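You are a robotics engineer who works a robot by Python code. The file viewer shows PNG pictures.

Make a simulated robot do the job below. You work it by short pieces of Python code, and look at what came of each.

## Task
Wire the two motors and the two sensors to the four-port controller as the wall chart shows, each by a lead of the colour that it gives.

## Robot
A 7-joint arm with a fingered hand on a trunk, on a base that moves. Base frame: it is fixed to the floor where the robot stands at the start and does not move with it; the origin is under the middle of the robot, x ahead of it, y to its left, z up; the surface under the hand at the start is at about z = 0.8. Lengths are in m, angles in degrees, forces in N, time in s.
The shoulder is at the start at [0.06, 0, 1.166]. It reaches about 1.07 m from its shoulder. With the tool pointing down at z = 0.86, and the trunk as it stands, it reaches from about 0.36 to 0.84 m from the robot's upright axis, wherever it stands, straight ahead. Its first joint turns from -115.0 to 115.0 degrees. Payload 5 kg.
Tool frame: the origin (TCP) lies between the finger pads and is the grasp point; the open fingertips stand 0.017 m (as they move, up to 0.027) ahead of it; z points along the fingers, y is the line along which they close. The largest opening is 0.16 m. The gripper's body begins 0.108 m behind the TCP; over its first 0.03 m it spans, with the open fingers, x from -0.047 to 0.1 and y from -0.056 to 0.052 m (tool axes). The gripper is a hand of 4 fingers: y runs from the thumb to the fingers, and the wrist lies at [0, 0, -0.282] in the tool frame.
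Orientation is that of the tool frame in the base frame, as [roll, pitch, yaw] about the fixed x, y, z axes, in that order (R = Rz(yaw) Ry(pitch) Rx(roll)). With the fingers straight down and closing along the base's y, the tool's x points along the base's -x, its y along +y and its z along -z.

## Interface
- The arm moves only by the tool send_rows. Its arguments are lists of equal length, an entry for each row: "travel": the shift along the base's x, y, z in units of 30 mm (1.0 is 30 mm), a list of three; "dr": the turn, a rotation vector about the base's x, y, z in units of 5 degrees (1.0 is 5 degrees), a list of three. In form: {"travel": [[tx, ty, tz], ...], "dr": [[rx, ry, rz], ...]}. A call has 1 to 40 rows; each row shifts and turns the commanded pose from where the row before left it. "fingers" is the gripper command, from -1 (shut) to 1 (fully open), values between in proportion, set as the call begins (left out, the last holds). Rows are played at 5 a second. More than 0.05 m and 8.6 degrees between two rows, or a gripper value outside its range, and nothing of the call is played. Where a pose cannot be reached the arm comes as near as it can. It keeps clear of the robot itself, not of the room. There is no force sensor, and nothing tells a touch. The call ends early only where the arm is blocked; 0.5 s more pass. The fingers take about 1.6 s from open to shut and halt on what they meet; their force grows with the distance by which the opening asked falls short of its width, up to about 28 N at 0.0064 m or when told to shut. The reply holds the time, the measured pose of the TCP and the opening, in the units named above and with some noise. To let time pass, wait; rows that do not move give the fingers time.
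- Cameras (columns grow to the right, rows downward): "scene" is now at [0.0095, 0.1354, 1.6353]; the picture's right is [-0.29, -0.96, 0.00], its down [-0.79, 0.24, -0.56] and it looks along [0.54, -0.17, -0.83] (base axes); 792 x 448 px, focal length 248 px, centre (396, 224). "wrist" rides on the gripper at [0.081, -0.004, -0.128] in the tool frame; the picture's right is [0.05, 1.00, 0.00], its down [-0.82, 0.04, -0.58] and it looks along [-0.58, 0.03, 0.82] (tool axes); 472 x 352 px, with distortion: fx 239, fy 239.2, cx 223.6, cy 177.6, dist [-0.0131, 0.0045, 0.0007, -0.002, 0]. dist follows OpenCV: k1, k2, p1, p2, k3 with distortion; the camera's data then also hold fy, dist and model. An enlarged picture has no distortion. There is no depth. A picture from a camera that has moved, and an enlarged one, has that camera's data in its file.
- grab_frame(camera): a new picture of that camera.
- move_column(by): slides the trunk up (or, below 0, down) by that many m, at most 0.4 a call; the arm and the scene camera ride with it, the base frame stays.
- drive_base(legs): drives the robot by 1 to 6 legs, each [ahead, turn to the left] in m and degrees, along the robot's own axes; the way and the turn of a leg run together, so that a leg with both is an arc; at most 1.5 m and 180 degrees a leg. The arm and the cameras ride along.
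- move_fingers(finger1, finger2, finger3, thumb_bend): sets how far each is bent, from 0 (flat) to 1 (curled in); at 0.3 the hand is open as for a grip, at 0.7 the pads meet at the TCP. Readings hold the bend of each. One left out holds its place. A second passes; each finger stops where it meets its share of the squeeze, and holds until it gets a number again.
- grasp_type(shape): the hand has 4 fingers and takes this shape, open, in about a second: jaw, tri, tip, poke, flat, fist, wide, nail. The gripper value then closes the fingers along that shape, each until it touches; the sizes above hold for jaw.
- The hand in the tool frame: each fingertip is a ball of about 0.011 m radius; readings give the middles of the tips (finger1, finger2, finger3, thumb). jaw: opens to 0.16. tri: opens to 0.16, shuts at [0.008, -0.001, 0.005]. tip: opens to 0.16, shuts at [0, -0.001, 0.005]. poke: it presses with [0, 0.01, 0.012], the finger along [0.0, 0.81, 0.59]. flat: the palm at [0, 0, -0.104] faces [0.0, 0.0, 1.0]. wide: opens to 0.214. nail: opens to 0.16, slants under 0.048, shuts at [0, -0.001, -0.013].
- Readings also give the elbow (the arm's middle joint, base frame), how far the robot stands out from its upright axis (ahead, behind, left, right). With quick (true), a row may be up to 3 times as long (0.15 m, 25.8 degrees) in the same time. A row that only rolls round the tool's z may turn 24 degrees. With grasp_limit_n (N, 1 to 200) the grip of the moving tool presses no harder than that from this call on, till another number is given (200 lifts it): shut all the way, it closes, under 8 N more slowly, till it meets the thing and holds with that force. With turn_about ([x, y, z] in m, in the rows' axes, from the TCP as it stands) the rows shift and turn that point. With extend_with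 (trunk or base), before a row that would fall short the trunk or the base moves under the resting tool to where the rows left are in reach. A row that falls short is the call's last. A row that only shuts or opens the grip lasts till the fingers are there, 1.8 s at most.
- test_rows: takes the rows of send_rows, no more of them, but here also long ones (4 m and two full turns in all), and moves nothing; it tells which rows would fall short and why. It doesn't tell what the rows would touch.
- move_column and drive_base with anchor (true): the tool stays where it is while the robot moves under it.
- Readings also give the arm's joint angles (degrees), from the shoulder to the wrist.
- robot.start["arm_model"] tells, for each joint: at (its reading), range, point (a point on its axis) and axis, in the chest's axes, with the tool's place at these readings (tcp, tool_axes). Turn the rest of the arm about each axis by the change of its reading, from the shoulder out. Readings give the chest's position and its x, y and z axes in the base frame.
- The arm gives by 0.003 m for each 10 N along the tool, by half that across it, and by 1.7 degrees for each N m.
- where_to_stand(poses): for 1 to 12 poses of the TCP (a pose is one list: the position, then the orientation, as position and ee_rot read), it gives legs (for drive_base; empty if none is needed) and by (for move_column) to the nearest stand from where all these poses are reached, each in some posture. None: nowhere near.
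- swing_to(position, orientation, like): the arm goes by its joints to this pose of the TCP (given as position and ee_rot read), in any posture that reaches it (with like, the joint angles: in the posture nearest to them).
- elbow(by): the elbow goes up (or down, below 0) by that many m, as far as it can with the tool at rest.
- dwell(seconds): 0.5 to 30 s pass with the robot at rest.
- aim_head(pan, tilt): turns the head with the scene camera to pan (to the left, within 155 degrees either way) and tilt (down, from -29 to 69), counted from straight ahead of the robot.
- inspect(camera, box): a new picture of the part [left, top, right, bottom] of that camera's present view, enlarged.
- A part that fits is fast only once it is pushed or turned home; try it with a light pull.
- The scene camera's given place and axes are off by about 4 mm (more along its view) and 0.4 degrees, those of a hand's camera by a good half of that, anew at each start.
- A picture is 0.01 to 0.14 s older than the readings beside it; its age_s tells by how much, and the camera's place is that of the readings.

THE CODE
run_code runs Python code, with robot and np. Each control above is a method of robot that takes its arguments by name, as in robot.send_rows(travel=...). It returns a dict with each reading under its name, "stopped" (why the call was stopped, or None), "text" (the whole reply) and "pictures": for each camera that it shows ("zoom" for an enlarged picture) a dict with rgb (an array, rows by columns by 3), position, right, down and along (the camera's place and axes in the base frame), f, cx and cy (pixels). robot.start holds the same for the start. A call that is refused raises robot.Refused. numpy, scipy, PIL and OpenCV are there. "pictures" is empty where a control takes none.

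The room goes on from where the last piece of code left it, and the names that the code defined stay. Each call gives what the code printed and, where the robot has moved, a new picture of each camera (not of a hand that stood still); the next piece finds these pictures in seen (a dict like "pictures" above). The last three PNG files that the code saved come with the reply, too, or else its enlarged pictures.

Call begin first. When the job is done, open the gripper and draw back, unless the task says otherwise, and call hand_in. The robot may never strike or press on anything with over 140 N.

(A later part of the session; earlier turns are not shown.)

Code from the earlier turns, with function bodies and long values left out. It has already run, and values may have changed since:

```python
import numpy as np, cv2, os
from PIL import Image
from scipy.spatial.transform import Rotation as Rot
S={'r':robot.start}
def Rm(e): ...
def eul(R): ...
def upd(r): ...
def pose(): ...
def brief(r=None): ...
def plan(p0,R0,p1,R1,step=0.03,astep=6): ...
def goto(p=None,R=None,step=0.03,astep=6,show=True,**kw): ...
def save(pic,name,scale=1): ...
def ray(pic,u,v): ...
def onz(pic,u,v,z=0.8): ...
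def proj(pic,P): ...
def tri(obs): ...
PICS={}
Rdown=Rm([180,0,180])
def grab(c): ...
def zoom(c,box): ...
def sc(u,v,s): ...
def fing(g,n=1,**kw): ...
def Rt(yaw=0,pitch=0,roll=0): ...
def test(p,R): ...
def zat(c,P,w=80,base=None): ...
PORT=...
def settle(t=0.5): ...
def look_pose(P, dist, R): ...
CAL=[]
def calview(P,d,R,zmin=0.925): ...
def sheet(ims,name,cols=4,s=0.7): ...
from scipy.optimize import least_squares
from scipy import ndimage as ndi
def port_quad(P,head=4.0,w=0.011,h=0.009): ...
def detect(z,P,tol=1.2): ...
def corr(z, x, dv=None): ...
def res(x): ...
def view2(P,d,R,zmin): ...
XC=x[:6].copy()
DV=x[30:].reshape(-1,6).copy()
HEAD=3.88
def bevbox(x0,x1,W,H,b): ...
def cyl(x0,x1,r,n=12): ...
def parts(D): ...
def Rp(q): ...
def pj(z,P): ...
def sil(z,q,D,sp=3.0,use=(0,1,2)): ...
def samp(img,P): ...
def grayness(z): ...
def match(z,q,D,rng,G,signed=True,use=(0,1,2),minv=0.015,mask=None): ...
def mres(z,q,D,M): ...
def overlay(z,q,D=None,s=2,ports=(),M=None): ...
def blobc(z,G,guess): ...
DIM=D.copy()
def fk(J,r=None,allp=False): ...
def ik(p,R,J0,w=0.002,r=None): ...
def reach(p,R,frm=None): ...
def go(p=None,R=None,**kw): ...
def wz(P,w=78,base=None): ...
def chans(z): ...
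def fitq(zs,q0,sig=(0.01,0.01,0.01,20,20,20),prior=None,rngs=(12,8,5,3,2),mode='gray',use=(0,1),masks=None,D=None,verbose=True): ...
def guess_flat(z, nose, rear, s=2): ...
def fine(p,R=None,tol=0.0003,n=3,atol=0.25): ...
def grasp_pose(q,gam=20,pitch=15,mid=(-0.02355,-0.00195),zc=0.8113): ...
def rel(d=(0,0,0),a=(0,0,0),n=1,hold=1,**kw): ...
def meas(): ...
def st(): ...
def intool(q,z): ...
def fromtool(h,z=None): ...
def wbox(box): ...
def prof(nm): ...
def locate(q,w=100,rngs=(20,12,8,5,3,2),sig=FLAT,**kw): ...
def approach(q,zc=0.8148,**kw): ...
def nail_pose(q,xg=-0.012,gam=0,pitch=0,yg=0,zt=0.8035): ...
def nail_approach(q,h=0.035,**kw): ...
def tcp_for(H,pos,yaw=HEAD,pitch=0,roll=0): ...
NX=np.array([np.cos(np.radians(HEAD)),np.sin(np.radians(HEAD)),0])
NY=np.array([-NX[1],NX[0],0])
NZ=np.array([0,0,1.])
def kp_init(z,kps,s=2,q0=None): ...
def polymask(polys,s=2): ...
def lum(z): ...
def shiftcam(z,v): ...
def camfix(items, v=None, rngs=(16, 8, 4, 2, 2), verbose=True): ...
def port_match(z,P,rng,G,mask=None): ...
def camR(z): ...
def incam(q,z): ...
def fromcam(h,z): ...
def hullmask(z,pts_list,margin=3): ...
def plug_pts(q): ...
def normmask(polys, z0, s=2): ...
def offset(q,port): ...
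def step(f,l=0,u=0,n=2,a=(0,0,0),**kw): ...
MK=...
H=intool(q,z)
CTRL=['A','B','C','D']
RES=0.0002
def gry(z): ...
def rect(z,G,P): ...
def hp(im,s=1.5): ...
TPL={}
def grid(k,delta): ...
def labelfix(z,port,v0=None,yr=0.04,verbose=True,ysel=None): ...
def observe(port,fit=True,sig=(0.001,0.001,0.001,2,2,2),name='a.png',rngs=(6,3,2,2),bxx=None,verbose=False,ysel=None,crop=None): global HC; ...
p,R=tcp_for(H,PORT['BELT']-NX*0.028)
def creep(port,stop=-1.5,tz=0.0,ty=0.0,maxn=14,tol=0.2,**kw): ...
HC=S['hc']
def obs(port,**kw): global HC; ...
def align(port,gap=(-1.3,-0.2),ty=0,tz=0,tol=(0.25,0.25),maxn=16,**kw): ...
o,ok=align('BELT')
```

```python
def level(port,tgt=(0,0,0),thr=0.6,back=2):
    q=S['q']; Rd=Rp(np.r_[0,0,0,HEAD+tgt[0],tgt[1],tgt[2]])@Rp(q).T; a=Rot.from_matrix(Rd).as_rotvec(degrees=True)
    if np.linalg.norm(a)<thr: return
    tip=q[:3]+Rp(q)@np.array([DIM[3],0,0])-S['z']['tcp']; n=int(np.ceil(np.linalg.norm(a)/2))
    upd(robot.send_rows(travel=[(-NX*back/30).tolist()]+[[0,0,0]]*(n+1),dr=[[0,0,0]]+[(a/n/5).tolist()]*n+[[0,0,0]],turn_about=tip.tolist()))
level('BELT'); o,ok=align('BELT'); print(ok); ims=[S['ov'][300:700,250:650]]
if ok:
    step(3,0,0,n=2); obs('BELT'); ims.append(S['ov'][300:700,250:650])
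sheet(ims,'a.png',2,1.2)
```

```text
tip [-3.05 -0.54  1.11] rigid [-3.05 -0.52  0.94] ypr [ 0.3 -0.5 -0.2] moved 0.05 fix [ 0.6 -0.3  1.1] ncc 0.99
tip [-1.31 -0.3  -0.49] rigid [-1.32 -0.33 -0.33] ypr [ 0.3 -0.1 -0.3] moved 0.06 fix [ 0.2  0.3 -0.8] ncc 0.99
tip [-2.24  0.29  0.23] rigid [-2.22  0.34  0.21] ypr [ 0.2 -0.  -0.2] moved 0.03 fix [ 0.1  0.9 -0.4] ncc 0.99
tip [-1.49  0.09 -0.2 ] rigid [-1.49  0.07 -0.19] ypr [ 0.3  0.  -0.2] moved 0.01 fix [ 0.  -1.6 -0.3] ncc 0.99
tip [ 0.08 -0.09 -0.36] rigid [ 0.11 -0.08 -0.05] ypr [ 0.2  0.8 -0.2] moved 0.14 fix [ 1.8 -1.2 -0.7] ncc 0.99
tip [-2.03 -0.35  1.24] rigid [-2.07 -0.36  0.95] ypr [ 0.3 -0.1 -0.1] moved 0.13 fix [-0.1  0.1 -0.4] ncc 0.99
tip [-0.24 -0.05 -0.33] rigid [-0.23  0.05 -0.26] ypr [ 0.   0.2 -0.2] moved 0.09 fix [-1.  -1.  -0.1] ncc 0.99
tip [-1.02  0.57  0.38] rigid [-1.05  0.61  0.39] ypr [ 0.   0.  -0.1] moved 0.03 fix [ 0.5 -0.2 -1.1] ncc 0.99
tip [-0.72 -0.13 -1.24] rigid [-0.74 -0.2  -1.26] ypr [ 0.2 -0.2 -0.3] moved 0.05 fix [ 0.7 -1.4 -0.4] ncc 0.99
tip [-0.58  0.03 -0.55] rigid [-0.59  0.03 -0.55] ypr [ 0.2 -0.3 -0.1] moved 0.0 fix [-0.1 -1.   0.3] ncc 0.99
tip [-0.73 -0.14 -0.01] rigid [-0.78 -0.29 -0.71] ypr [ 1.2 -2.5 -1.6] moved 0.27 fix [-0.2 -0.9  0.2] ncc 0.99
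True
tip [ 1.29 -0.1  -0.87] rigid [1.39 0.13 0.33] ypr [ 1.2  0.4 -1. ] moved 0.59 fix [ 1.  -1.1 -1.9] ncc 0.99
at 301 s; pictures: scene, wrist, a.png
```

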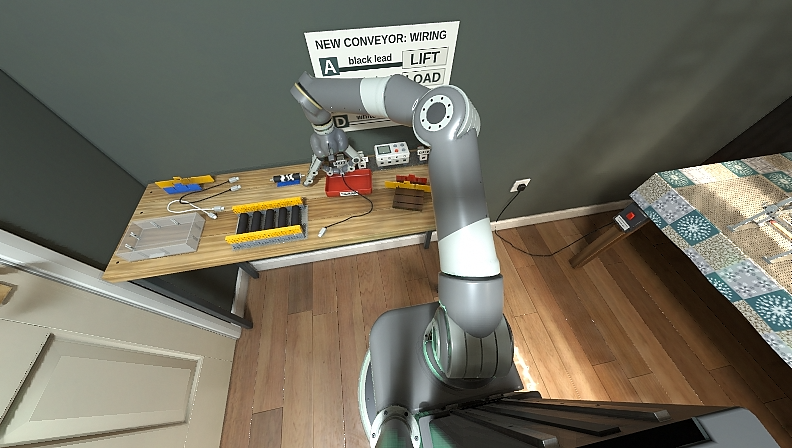

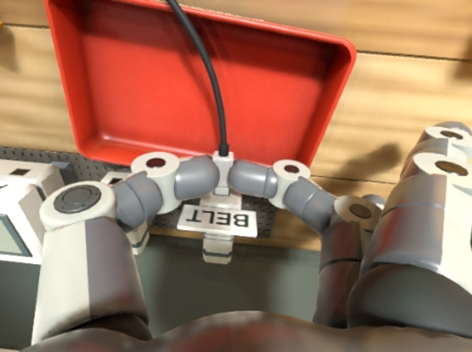

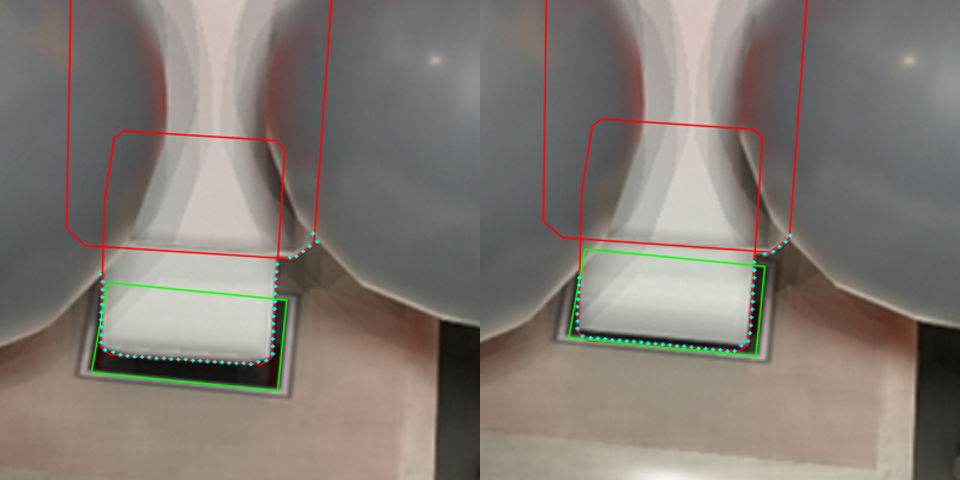

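```python
def nosecrop(): return wbox([200,172,248,208])['rgb']
ims=[nosecrop()]
step(2,0,0,n=2); obs('BELT'); ims.append(nosecrop())
sheet(ims,'a.png',2,1.3)
```

```text
tip [ 1.94 -0.16 -1.92] rigid [ 1.94 -0.07 -0.81] ypr [ 1.1  3.1 -0.8] moved 0.42 fix [-0.3 -1.3  0.1] ncc 0.99
at 301 s; pictures: scene, wrist, a.png
```

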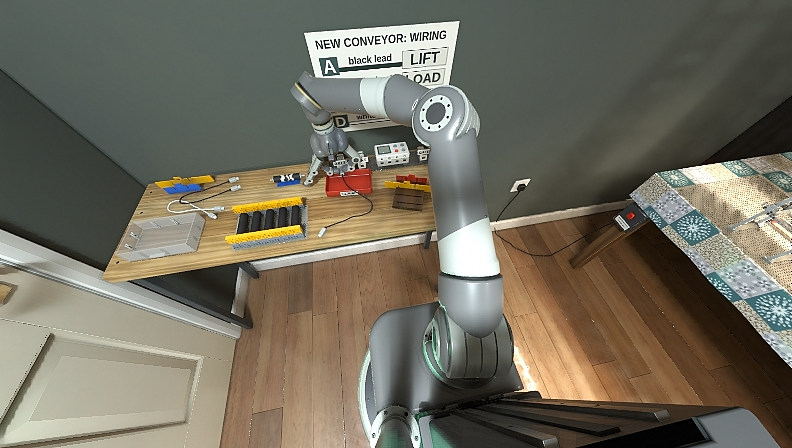

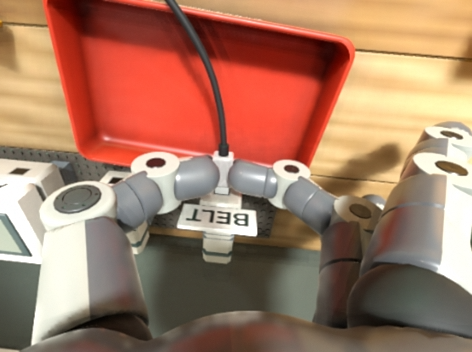

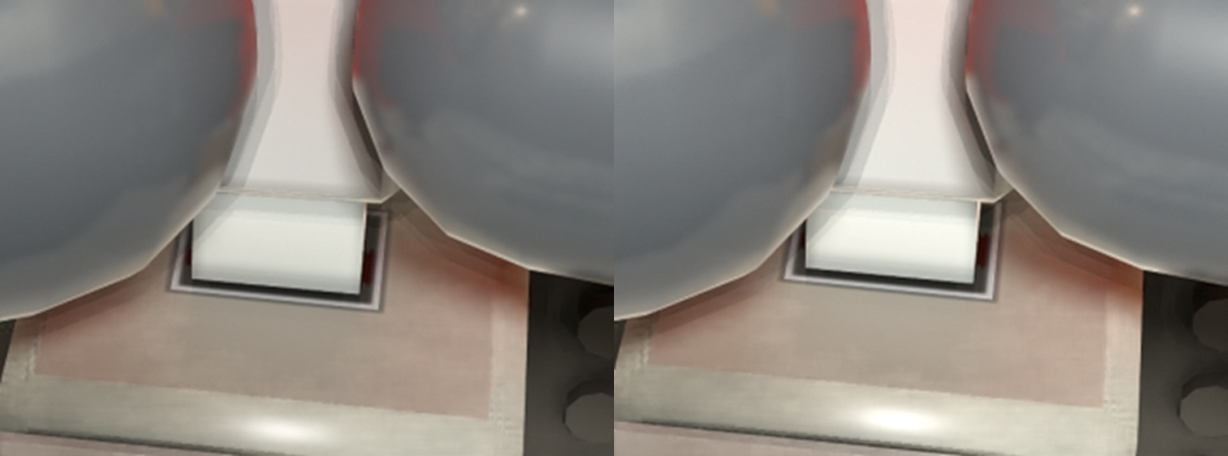

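```python
MK0=MK
def notip(base_mk):
    def mk(z):
        m=base_mk(z); q=fromcam(HC,z); hm=hullmask(z,[bevbox(0.0035,0.012,0.012,0.010,0.0002)@Rp(q).T+q[:3]],1)
        return lambda p:m(p) and hm(p)
    return mk
MK=notip(MK0); ims=[]
for i in range(3):
    step(3,0,0,n=2); o=obs('BELT'); print(S['r']['position'],S['r']['ee_rot']); ims.append(nosecrop())
sheet(ims+[S['ov'][100:660,200:750][::2,::2]],'a.png',4,0.8)
```

```text
tip [ 3.67  0.04 -1.77] rigid [ 3.61  0.29 -1.75] ypr [0.9 2.9 0.4] moved 0.24 fix [ 0.7  0.6 -1. ] ncc 0.99
[0.6063, -0.0781, 0.8381] [-174.9, -0.5, -175.7]
tip [ 4.48 -0.2  -1.71] rigid [ 4.47  0.25 -1.65] ypr [0.  2.8 0.4] moved 0.33 fix [ 0.2  0.1 -1.1] ncc 0.99
[0.6062, -0.0789, 0.8368] [-175.0, -0.6, -175.9]
tip [ 7.2   0.36 -0.04] rigid [7.63 0.08 0.06] ypr [1.4 2.3 2.8] moved 0.45 fix [ 0.4 -0.   0.3] ncc 0.99
[0.6101, -0.077, 0.839] [-175.0, -0.5, -176.0]
at 304 s; pictures: scene, wrist, a.png
```

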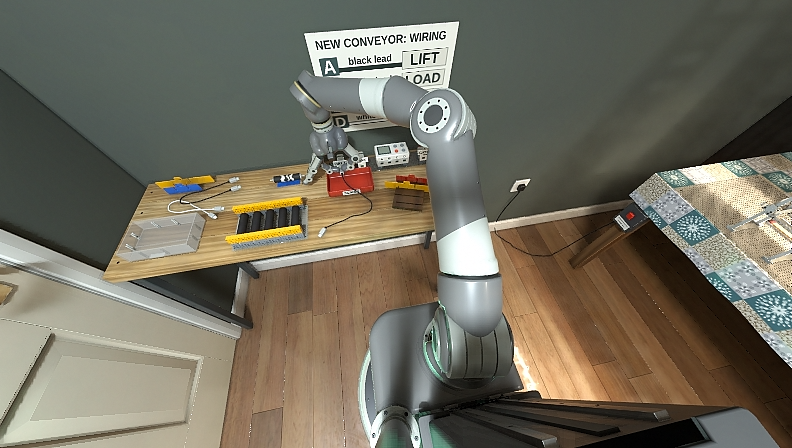

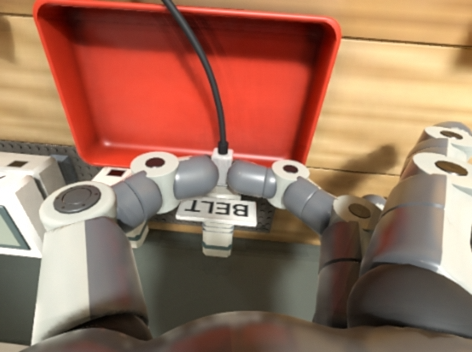

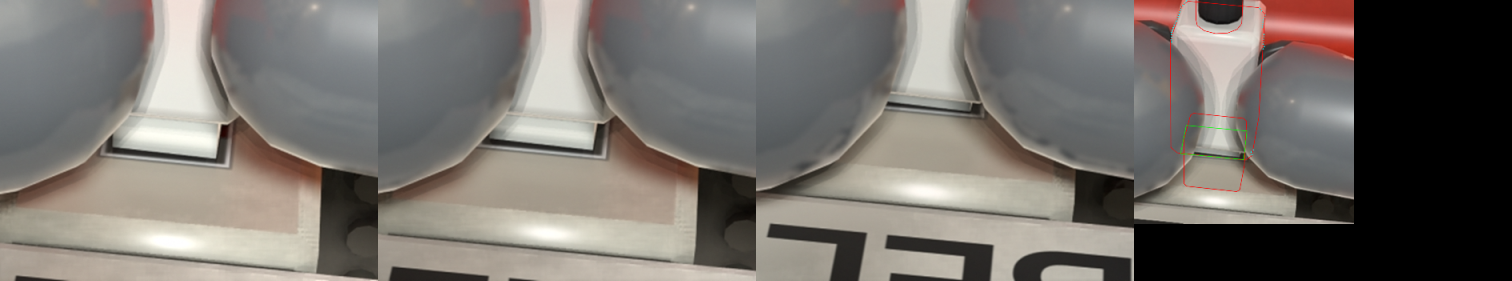

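```python
zs=zat('scene',[0.58,-0.06,0.82],100); save(zs,'a.png',1.5); print(S['r']['fingertips'],S['r']['bend'])
p,R=pose(); print([np.round(p+R@np.array(t),4) for t in S['r']['fingertips']])
```

```text
[[0.0298, 0.1205, -0.011], [-0.0001, 0.0098, -0.0108], [-0.0302, 0.1091, -0.0018], [0.0001, -0.0173, -0.0123]] [0.03, 0.74, 0.14, 0.59]
[array([0.5719, 0.0416, 0.8397]), array([ 0.6095, -0.0663,  0.8489]), array([0.6326, 0.0337, 0.831 ]), array([ 0.6112, -0.0931,  0.8528])]
at 304 s; pictures: a.png
```

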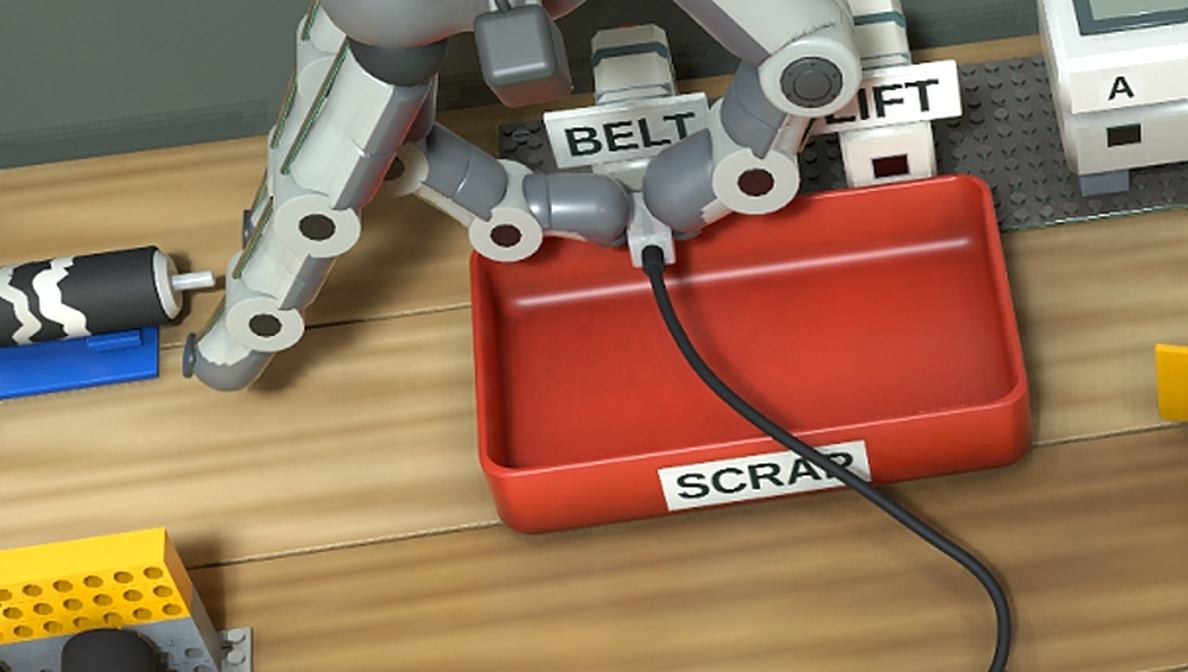

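```python
step(-8,0,0,n=6); step(-6,0,1,n=3); step(-6,0,8,n=3); step(-5,0,25,n=3)
MK=MK0
t1=corr(grab('wrist'),XC); t1s=zat('scene',[0.57,-0.1,0.82],100); save(t1s,'b.png',1.2); save(t1,'a.png',2)
```

```text
at 309 s; pictures: scene, wrist, b.png, a.png
```

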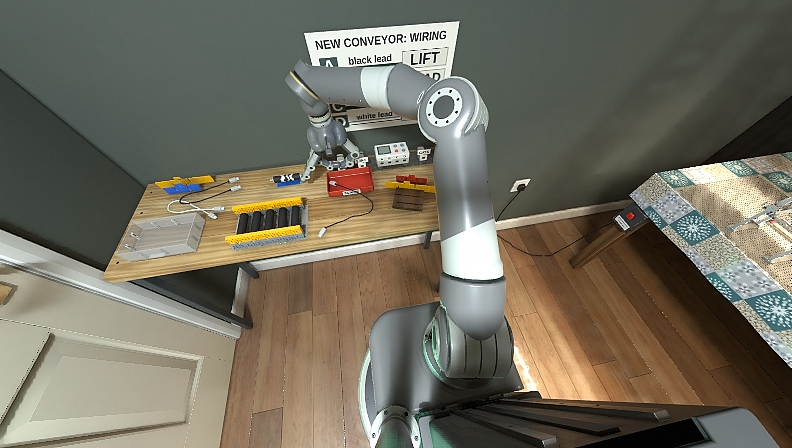

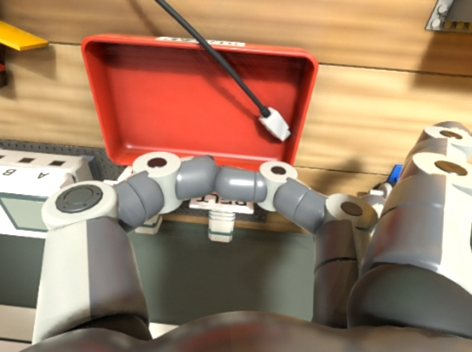

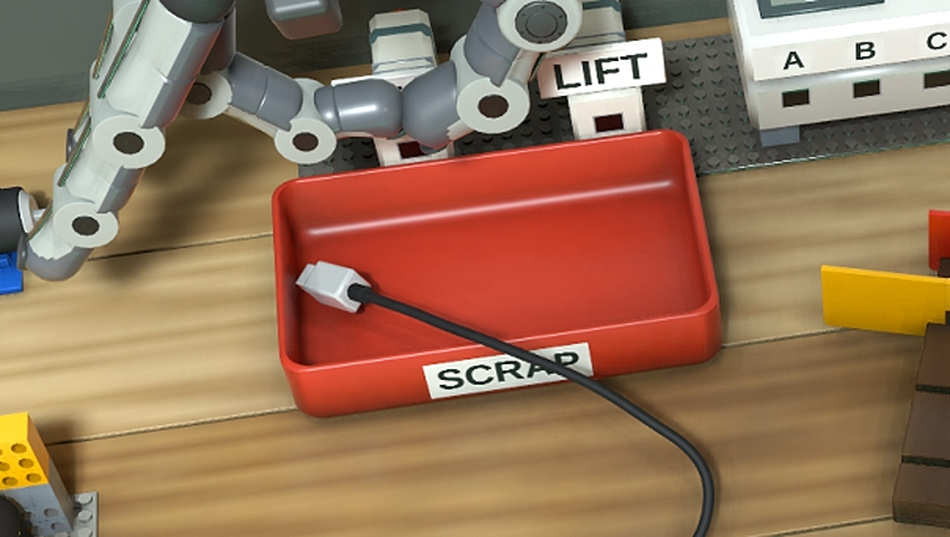

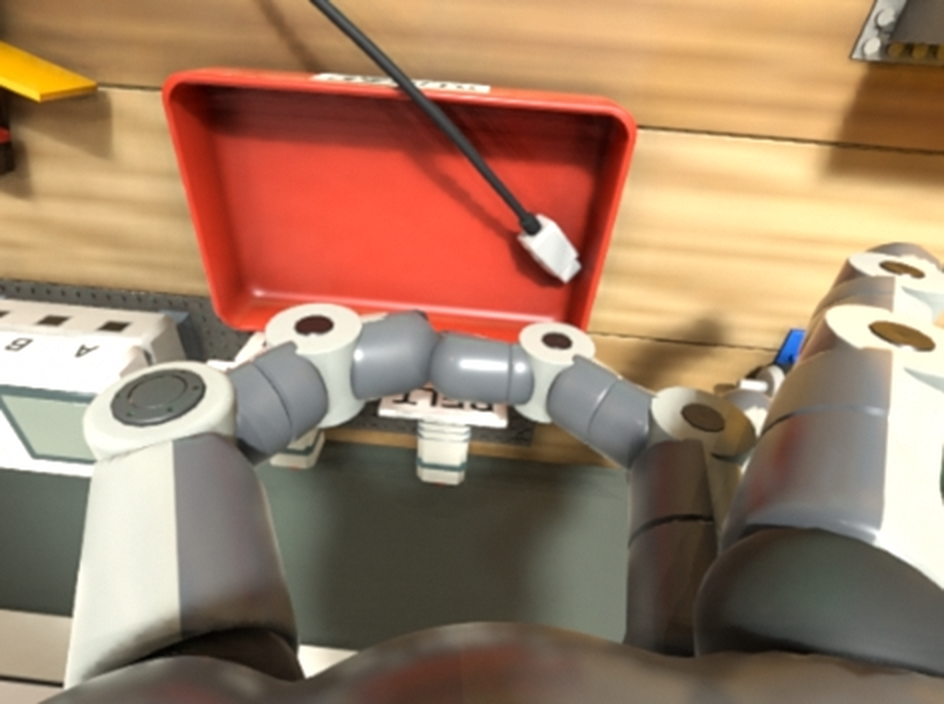

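```python
fing(-0.6,1); go([0.56,-0.10,0.93],Rt(4,0)); upd(robot.grasp_type(shape='tip')); rel()
t2=wz([0.57,-0.10,0.82],230); save(t2,'a.png',1.6)
go([0.53,-0.19,0.93],Rt(50,15)); rel()
t3=wz([0.57,-0.10,0.82],230); save(t3,'b.png',1.6)
```

```text
g -0.6 w 0.0313 bend [0.03, 0.67, 0.02, 0.52] tips [[0.0293, 0.1204, -0.0122], [-0.0004, 0.0269, -0.0113], [-0.0302, 0.1227, -0.0119], [-0.0006, -0.0283, -0.0134]]
t 311.0 pos [0.5614, -0.1006, 0.9324] rot [179.9, 0.1, -176.0] w 0.0313 stop None J [20.5, 45.1, 67.1, 80.8, -70.8, 96.8, -73.7] elbow [0.2896, -0.3859, 1.2465]
t 314.8 pos [0.5301, -0.1902, 0.9288] rot [-179.9, 15.2, -129.9] w 0.16 stop None J [54.4, 46.9, 90.0, 106.3, -69.4, 75.2, -110.4] elbow [0.2117, -0.5275, 1.2509]
at 315 s; pictures: scene, wrist, a.png, b.png
```

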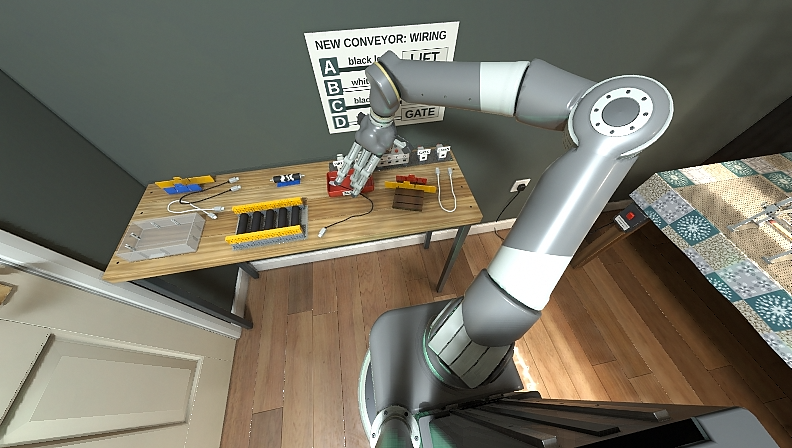

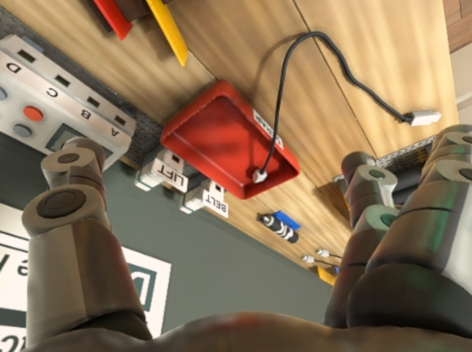

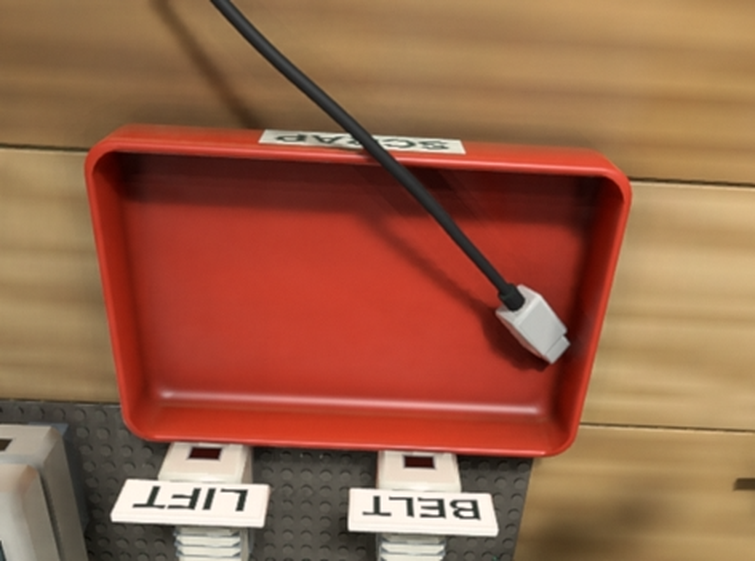

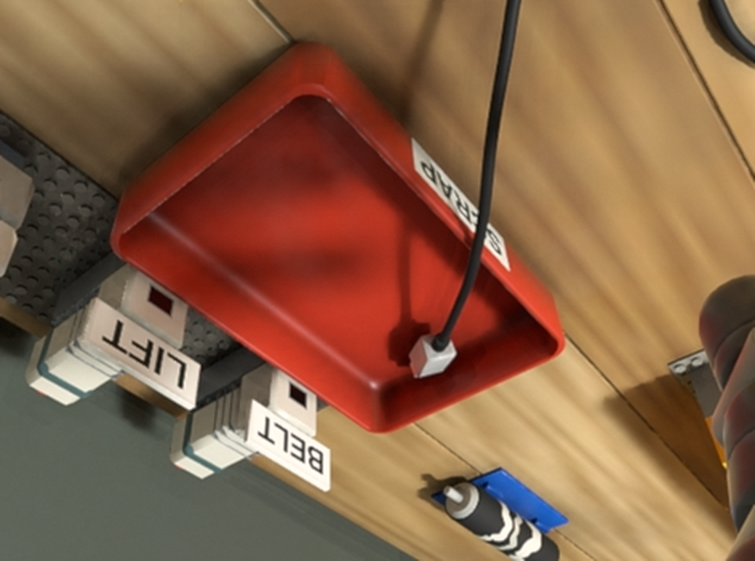

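```python
for nm,(a_,b_) in dict(nearR=((98,152),(312,92)),nearL=((621,177),(560,350)),farL=((566,450),(378,428)),farR=((133,432),(118,245)),relief=((503,288),(445,330)),lab1=((262,142),(414,167)),lab2=((464,153),(509,268))).items():
    P,e=tri([(t2,*sc(*a_,1.6)),(t3,*sc(*b_,1.6))]); print(nm,P,round(e[0]*1000,1))
def curve3d(z1,pts1,z2,pts2,s=1):
    # match points of curve 1 to polyline 2 by ray distance
    p2=np.array([sc(*p,s) for p in pts2]); d=np.concatenate([np.linspace(a,b,30) for a,b in zip(p2[:-1],p2[1:])]); out=[]
    for p in pts1:
        best=min((tri([(z1,*sc(*p,s)),(z2,*u)]) for u in d),key=lambda r:r[1][0]); out.append(best[0]); print(np.round(best[0],4),round(best[1][0]*1000,2))
    return np.array(out)
CB=curve3d(t2,[(220,3),(275,60),(330,105),(370,143),(420,195),(470,250)],t3,[(513,0),(500,90),(487,170),(484,220),(472,275),(445,330)],1.6)
w=corr(robot.start['pictures']['wrist'],XC); w1=corr(PICS['w1'],XC)
for uv in ((96,86),(186,93),(184,143),(100,134)): print('orig',onz(w1,*uv,0.825))
```

```text
nearR [ 0.5359 -0.1849  0.8306] 0.5
nearL [ 0.5251 -0.0358  0.8311] 0.7
farL [ 0.6202 -0.0249  0.8245] 0.6
farR [ 0.6254 -0.1796  0.8329] 0.9
relief [ 0.5643 -0.0594  0.8178] 1.2
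lab1 [ 0.5291 -0.1396  0.8224] 0.1
lab2 [ 0.5248 -0.0806  0.8228] 0.2
[ 0.4952 -0.1503  0.8318] 0.0
[ 0.5061 -0.1356  0.8341] 0.04
[ 0.5152 -0.1204  0.8336] 0.05
[ 0.5234 -0.1085  0.834 ] 0.1
[ 0.5359 -0.0925  0.8324] 0.02
[ 0.5521 -0.0739  0.8252] 0.1
orig [ 0.5157 -0.17    0.825 ]
orig [ 0.5202 -0.0161  0.825 ]
orig [ 0.6182 -0.0239  0.825 ]
orig [ 0.6063 -0.1851  0.825 ]
at 315 s; pictures: none, as the robot has not moved
```

```python
o=np.array([onz(w1,*uv,0.830) for uv in ((95,85),(187,92),(185,144),(99,135))]); print(o,o.mean(0)); TRAY0=o.mean(0)
n=np.array([onz(t2,*sc(*uv,1.6),0.830) for uv in ((92,146),(628,171),(570,456),(128,438))]); print(n,n.mean(0))
fing(-0.3,1); fing(-0.72,1)
go([0.572,-0.184,0.89],Rt(0,0)); rel()
z=wz([0.572,-0.184,0.83],150); save(z,'a.png',1.3)
```

```text
[[ 0.5127 -0.1688  0.83  ]
 [ 0.517  -0.0136  0.83  ]
 [ 0.6177 -0.0213  0.83  ]
 [ 0.606  -0.1849  0.83  ]] [ 0.5634 -0.0972  0.83  ]
[[ 0.5341 -0.1865  0.83  ]
 [ 0.5228 -0.0338  0.83  ]
 [ 0.62   -0.0248  0.83  ]
 [ 0.631  -0.1827  0.83  ]] [ 0.577  -0.1069  0.83  ]
g -0.3 w 0.056 bend [0.02, 0.56, 0.02, 0.56] tips [[0.0301, 0.1243, -0.0141], [0.0001, 0.0392, 0.0069], [-0.0307, 0.1224, -0.0131], [-0.0001, -0.0409, 0.0046]]
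g -0.72 w 0.0237 bend [0.02, 0.65, 0.03, 0.64] tips [[0.0296, 0.1241, -0.0153], [0.0004, 0.0212, 0.0065], [-0.0307, 0.1224, -0.0131], [0.001, -0.0228, 0.0042]]
t 321.6 pos [0.5708, -0.1819, 0.8896] rot [-179.9, 0.1, 180.0] w 0.0238 stop None J [31.0, 46.4, 67.9, 88.1, -70.5, 90.0, -71.5] elbow [0.275, -0.4358, 1.2409]
at 322 s; pictures: scene, wrist, a.png
```

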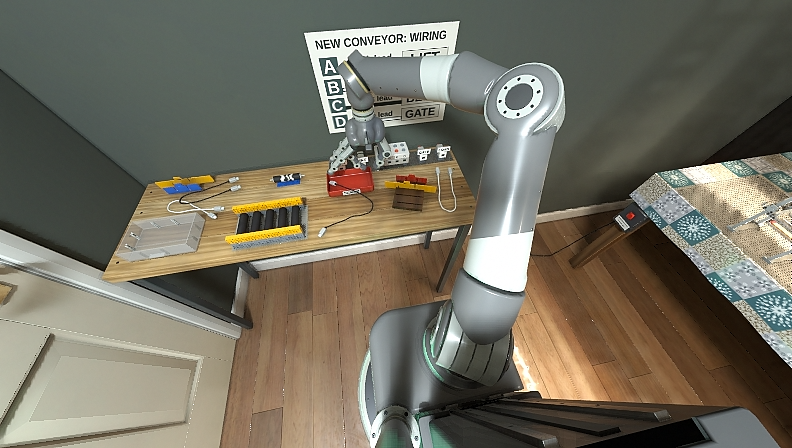

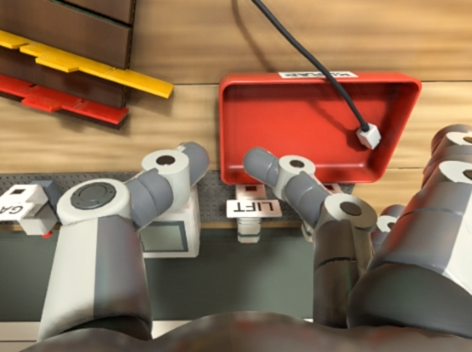

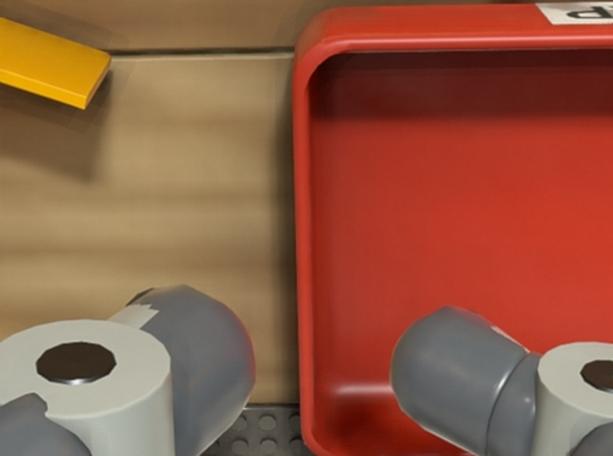

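```python
go([0.578,-0.1835,0.85],Rt(2,0),step=0.012); go([0.578,-0.1835,0.830],Rt(2,0),step=0.006)
fing(-1,2,grasp_limit_n=8)
rel([-0.046,0.015,0],n=10); brief(); print(S['r']['fingertips'])
fing(-0.75,1); rel([0,0,0.06],n=4)
go([0.52,-0.09,0.90],Rt(30,0)); rel()
t2=wz([0.53,-0.09,0.82],260); save(t2,'a.png',1.6)
```

```text
t 323.4 pos [0.5774, -0.1834, 0.8514] rot [179.6, -0.1, -178.1] w 0.0238 stop None J [30.2, 49.5, 65.9, 89.1, -71.3, 85.9, -71.1] elbow [0.291, -0.4389, 1.2267]
t 324.5 pos [0.5792, -0.1847, 0.8283] rot [-180.0, -0.2, -178.1] w 0.0238 stop None J [29.9, 51.4, 65.2, 90.1, -73.0, 84.3, -69.2] elbow [0.2985, -0.4412, 1.2156]
g -1 w 0.0008 bend [0.15, 0.7, 0.15, 0.7] tips [[0.0305, 0.1092, -0.0036], [-0.0001, 0.0097, 0.0059], [-0.0302, 0.1102, -0.0033], [0.0, -0.0124, 0.0047]]
t 329.0 pos [0.5336, -0.1693, 0.831] rot [-179.9, -0.2, -178.0] w 0.0002 stop None J [32.4, 47.9, 68.1, 98.6, -70.9, 80.6, -62.7] elbow [0.2835, -0.4479, 1.2341]
[[0.0297, 0.0942, 0.0042], [-0.0001, 0.0093, 0.0062], [-0.0301, 0.0953, 0.0043], [0.0, -0.0124, 0.0047]]
g -0.75 w 0.0193 bend [0.03, 0.65, 0.02, 0.65] tips [[0.0302, 0.1228, -0.0121], [-0.0001, 0.02, 0.0057], [-0.0299, 0.1243, -0.0142], [0.0001, -0.0221, 0.0034]]
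t 333.3 pos [0.5193, -0.091, 0.8987] rot [-179.5, 0.1, -150.0] w 0.0198 stop None J [24.3, 46.2, 72.6, 91.4, -72.8, 91.6, -89.7] elbow [0.2865, -0.4024, 1.2443]
at 334 s; pictures: scene, wrist, a.png
```

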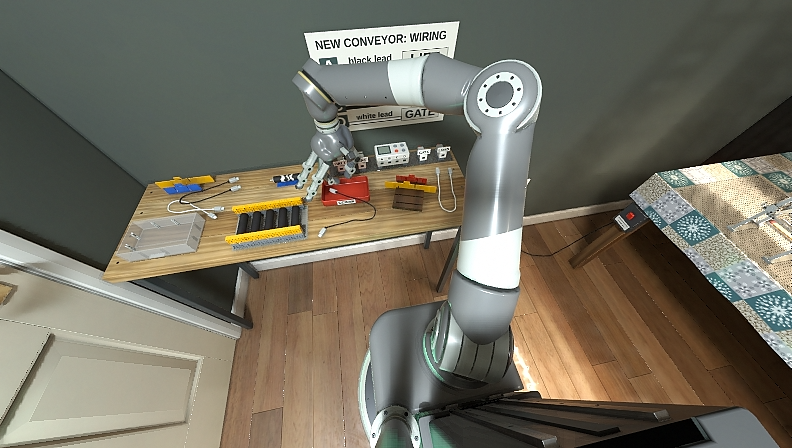

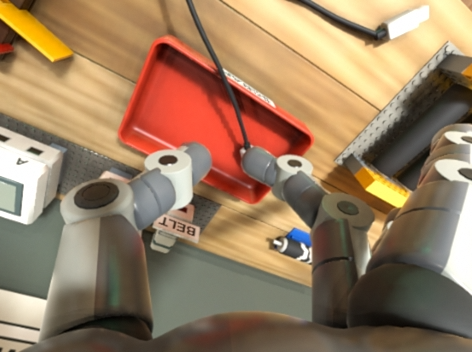

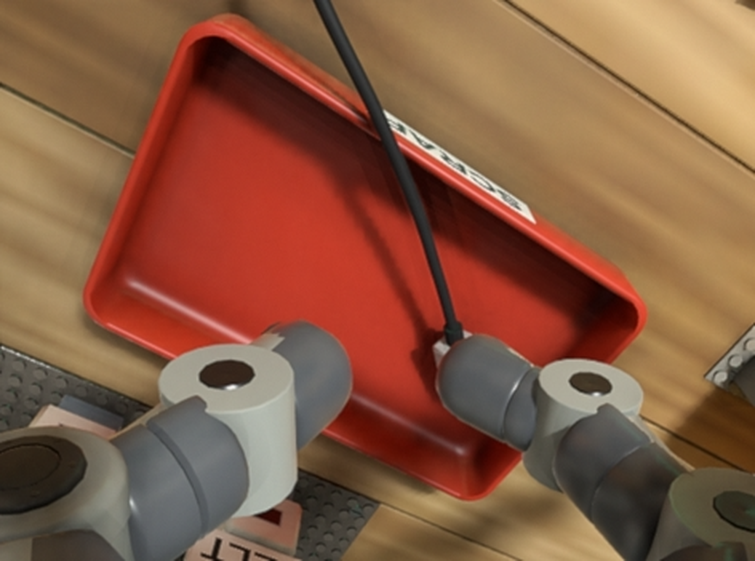

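```python
n=np.array([onz(t2,*sc(*uv,1.6),0.830) for uv in ((200,20),(655,305),(478,507),(78,312))]); print(n,n.mean(0),n.mean(0)-TRAY0)
P0=onz(t2,*sc(455,345,1.6),0.816); print(P0)
fing(-0.3,1)
R=Rt(35,0); go(look_pose(P0,0.21,R)+R@np.array([-0.012,0,0]),R); rel(); u1=wz(P0+[0.008,0.008,-0.004],78)
R=Rt(80,5); go(look_pose(P0,0.21,R)+R@np.array([-0.012,0,0]),R); rel(); u2=wz(P0+[0.008,0.008,-0.004],78)
sheet([u1['rgb'],u2['rgb']],'a.png',2,1.6)
```

```text
[[ 0.4898 -0.1694  0.83  ]
 [ 0.4837 -0.0154  0.83  ]
 [ 0.5832 -0.0104  0.83  ]
 [ 0.5863 -0.1691  0.83  ]] [ 0.5357 -0.0911  0.83  ] [-0.0276  0.0061  0.    ]
[ 0.5356 -0.0549  0.816 ]
g -0.3 w 0.0555 bend [0.02, 0.56, 0.01, 0.56] tips [[0.0297, 0.1243, -0.0149], [0.0001, 0.0383, 0.0067], [-0.0295, 0.1249, -0.0152], [-0.0002, -0.04, 0.0046]]
t 335.4 pos [0.5139, -0.0735, 0.8625] rot [179.8, -0.1, -144.8] w 0.0557 stop None J [21.9, 49.2, 71.0, 93.2, -73.8, 87.6, -89.9] elbow [0.3033, -0.3937, 1.2295]
t 337.8 pos [0.5326, -0.086, 0.8533] rot [180.0, 5.2, -100.3] w 0.0557 stop None J [28.0, 54.2, 76.1, 94.6, -76.9, 84.4, -134.2] elbow [0.3106, -0.4339, 1.2049]
at 338 s; pictures: scene, wrist, a.png
```

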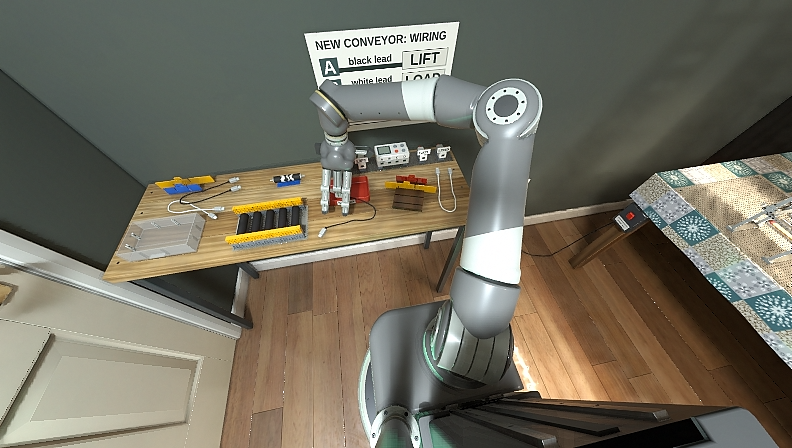

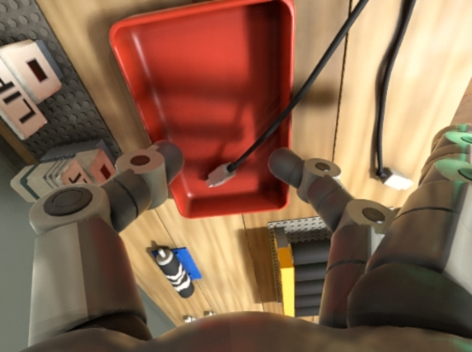

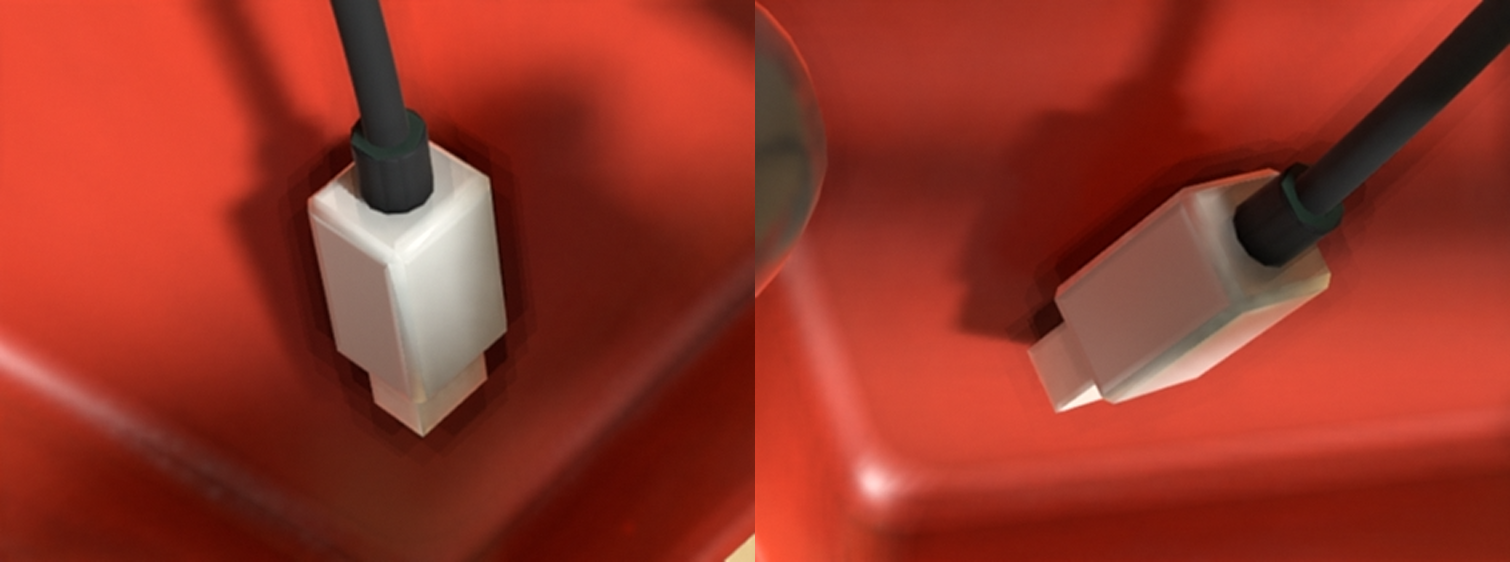

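```python
def score(zs,q,mode='gray',masks=None):
    tot=0;good=0
    for i,z in enumerate(zs):
        G=grayness(z) if mode=='gray' else chans(z); mk=None if masks is None else masks[i]
        n=len([1 for s_ in sil(z,q,DIM,use=(0,1)) if mk is None or mk(s_[4])]); M=match(z,q,DIM,2,G,signed=(mode=='gray'),use=(0,1),mask=mk); r=mres(z,q,DIM,M)
        tot+=n; good+=np.exp(-0.5*(r/0.6)**2).sum()
    return good/max(tot,1)
def multifit(zs,rear,tip,rolls=range(-90,90,22),mode='gray',masks=None,sig=(0.004,0.004,0.004,15,15,25)):
    d=np.array(tip)-rear; d/=np.linalg.norm(d); out=[]
    for ro in rolls:
        q0=np.r_[(np.array(rear)+np.array(tip))/2+d*0.00675,np.degrees(np.arctan2(d[1],d[0])),-np.degrees(np.arcsin(d[2])),ro]
        try: q=fitq(zs,q0,sig,rngs=(16,10,6,3,2),mode=mode,masks=masks,verbose=False); out.append((score(zs,q,mode,masks),q))
        except Exception as e: pass
    out.sort(key=lambda t:-t[0])
    for s_,q in out[:3]: print(round(s_,2),np.round(q[:3],4),np.round(q[3:],1))
    return out[0][1]
rear,_=tri([(u1,*sc(396,190,1.6)),(u2,*sc(1262-755,232,1.6))]); tip,_=tri([(u1,*sc(428,392,1.6)),(u2,*sc(1072-755,368,1.6))]); print(rear,tip)
q=multifit([u1,u2],rear,tip)
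sheet([overlay(u1,q,s=1),overlay(u2,q,s=1)],'a.png',2,1.0)
```

```text
[ 0.5325 -0.0557  0.8165] [ 0.5533 -0.0349  0.8083]
0.61 [ 0.5471 -0.0407  0.811 ] [ 45.5  15.2 -42.3]
0.61 [ 0.5471 -0.0407  0.811 ] [ 45.5  15.2 -42.3]
0.49 [ 0.5475 -0.0406  0.8112] [44.5 13.4 42.6]
at 338 s; pictures: a.png
```

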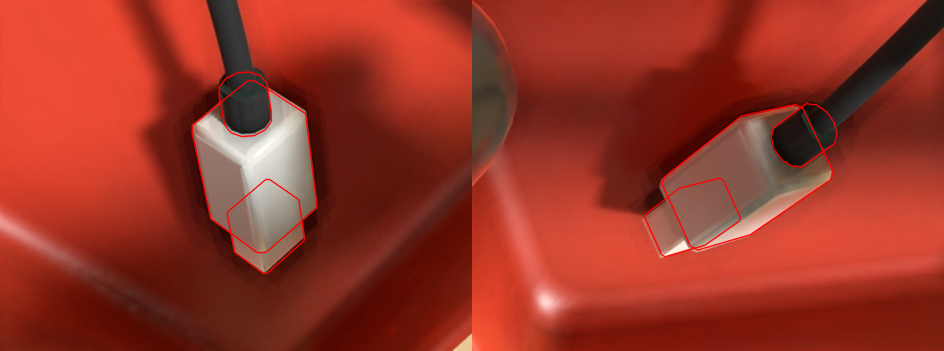

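```python
def pad_pose(q,xg=-0.0325,rpitch=15,rroll=42,ryaw=0,dz=0):
    # hand frame relative to the plug: pinch centre on the plug's axis at xg
    R=Rp(q)@Rot.from_euler('x',rroll,degrees=True).as_matrix()@Rot.from_euler('z',ryaw,degrees=True).as_matrix()@Rot.from_euler('y',-rpitch,degrees=True).as_matrix()@Rdown
    c=q[:3]+Rp(q)@np.array([xg,0,dz])
    return c-R@np.array([0,-0.0003,0.0051]),R
pg,Rg=pad_pose(q); print(pg,eul(Rg))
rel([0,0,0.03],n=2); fing(-0.76,1)
go(pg+[0,0,0.04],Rg); rel()
def relocate(q,w=90,masks=None,mode='gray',sig=(0.002,0.002,0.001,2,2,2),rngs=(16,10,6,3,2)):
    z=wz(q[:3]+Rp(q)@np.array([-0.012,0,0]),w); q0=q
    q=fitq(z,q,sig,rngs=rngs,mode=mode,masks=None if masks is None else [masks(z)]); return z,q
def fingermask(z):
    # hides the two pinching fingers, from the tip readings
    pts=[]; sph=np.array([[np.cos(a)*np.cos(b),np.sin(a)*np.cos(b),np.sin(b)] for a in np.arange(0,6.28,0.4) for b in (-1.2,-0.8,-0.4,0,0.4,0.8,1.2)])
    nail=S['r']['shape']=='nail'
    for t,r_,dj in ((z['tips'][1],0.0115,(0,0.030,-0.009) if nail else (0,0.022,-0.019)),(z['tips'][3],0.0135,(0,-0.028,-0.008) if nail else (0,-0.012,-0.021))):
        j=t+np.array(dj); drum=np.array([j+[sx*0.0135,(r_+0.0005)*np.cos(a),(r_+0.0005)*np.sin(a)] for sx in (-1,1) for a in np.arange(0,6.28,0.4)])
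        for P in (np.vstack([t+sph*r_,j+sph*r_]),drum): pts.append(P@z['R'].T+z['tcp'])
    return hullmask(z,pts,3)
z,q2=relocate(q,masks=fingermask); pg,Rg=pad_pose(q2); d=pg-pose()[0]; print(d*1000)
rel([d[0],d[1],d[2]+0.014],n=3)
z,q2=relocate(q2,masks=fingermask); pg,Rg=pad_pose(q2); d=pg-pose()[0]; print(d*1000)
Image.fromarray(overlay(z,q2,s=1,M=S['M'][0])).save('a.png')
```

```text
[ 0.5249 -0.0629  0.8246] [-179.707    -0.2157 -134.4119]
g -0.76 w 0.0204 bend [0.01, 0.65, 0.01, 0.65] tips [[0.0296, 0.1247, -0.0144], [-0.0001, 0.0195, 0.0059], [-0.0294, 0.1245, -0.0135], [0.0003, -0.0212, 0.0039]]
t 343.9 pos [0.5257, -0.0619, 0.8661] rot [-179.7, -0.4, -134.3] w 0.0204 stop None J [19.0, 50.7, 70.4, 89.1, -75.9, 90.6, -101.8] elbow [0.3092, -0.3819, 1.2236]
q [ 0.5467 -0.0413  0.8135] [ 45.   15.4 -43.2] n 127 med 0.26 sd [0.18 0.19 0.42] [0.1 0.4 0.8]
[ -1.3856  -1.293  -38.9491]
q [ 0.5473 -0.0423  0.814 ] [ 45.   15.6 -43.7] n 110 med 0.23 sd [0.23 0.25 0.46] [0.2 0.4 0.7]
[  1.3569  -1.0125 -13.2778]
at 345 s; pictures: scene, wrist, a.png
```

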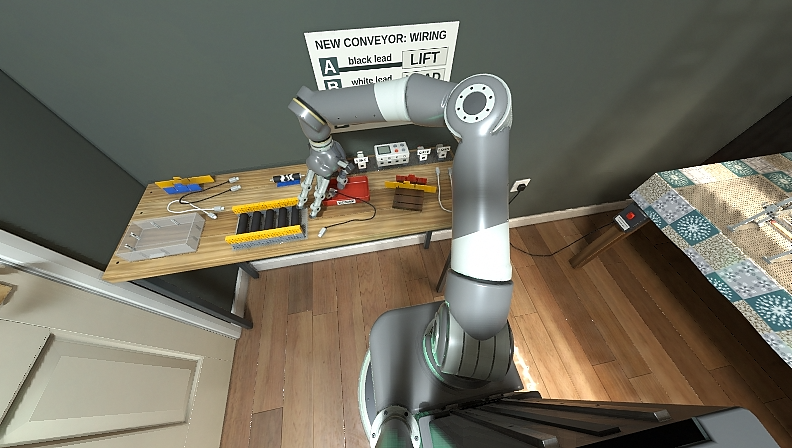

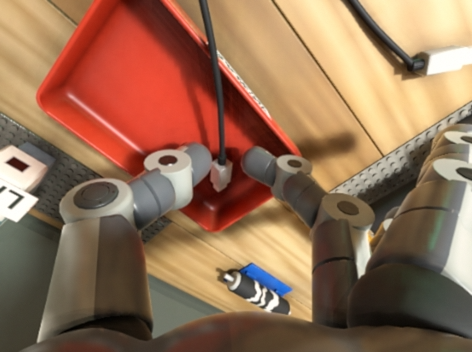

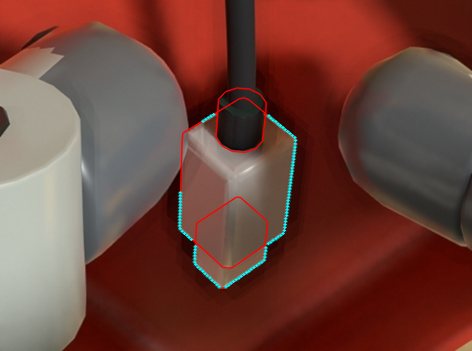

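```python
q2[2]=0.8113; q2[:2]=q[:2]
z,q2=relocate(q2,masks=fingermask,sig=(0.003,0.003,0.00005,2,2,2)); pg,Rg=pad_pose(q2); d=pg-pose()[0]; print(d*1000)
rel([d[0]*0.8,d[1]*0.8,d[2]],n=3); brief()
z0,q2=relocate(q2,masks=fingermask,sig=(0.003,0.003,0.00005,2,2,2)); pg,Rg=pad_pose(q2); d=pg-pose()[0]; print(d*1000)
bx3=[180,145,276,217]; ims=[wbox(bx3)['rgb']]
fing(-1,2,grasp_limit_n=15); ims.append(wbox(bx3)['rgb'])
rel([0,0,0.02],n=4); ims.append(wbox(bx3)['rgb']); print(S['r']['fingertips'])
sheet(ims,'a.png',3,1.1)
```

```text
q [ 0.5486 -0.0409  0.8113] [ 44.4  14.  -43.4] n 108 med 0.3 sd [0.05 0.05 0.05] [0.1 0.2 0.8]
[  2.2518   0.3488 -16.8475]
t 346.2 pos [0.5269, -0.0609, 0.823] rot [-179.6, -0.4, -134.2] w 0.0204 stop None J [18.5, 53.3, 68.3, 91.5, -76.8, 85.8, -98.3] elbow [0.3225, -0.3818, 1.2071]
q [ 0.5473 -0.0398  0.8113] [ 45.8  14.1 -42.5] n 141 med 0.31 sd [0.04 0.04 0.05] [0.1 0.2 0.5]
[-1.917  -1.318   1.3215]
g -1 w 0.0003 bend [0.01, 0.7, 0.02, 0.7] tips [[0.0301, 0.1238, -0.0152], [0.0001, 0.0096, 0.0074], [-0.03, 0.1241, -0.0144], [0.0004, -0.0132, 0.0048]]
[[0.0296, 0.098, 0.0031], [0.0, 0.0077, 0.0074], [-0.0299, 0.0951, 0.0038], [0.0004, -0.0132, 0.0048]]
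at 349 s; pictures: scene, wrist, a.png
```

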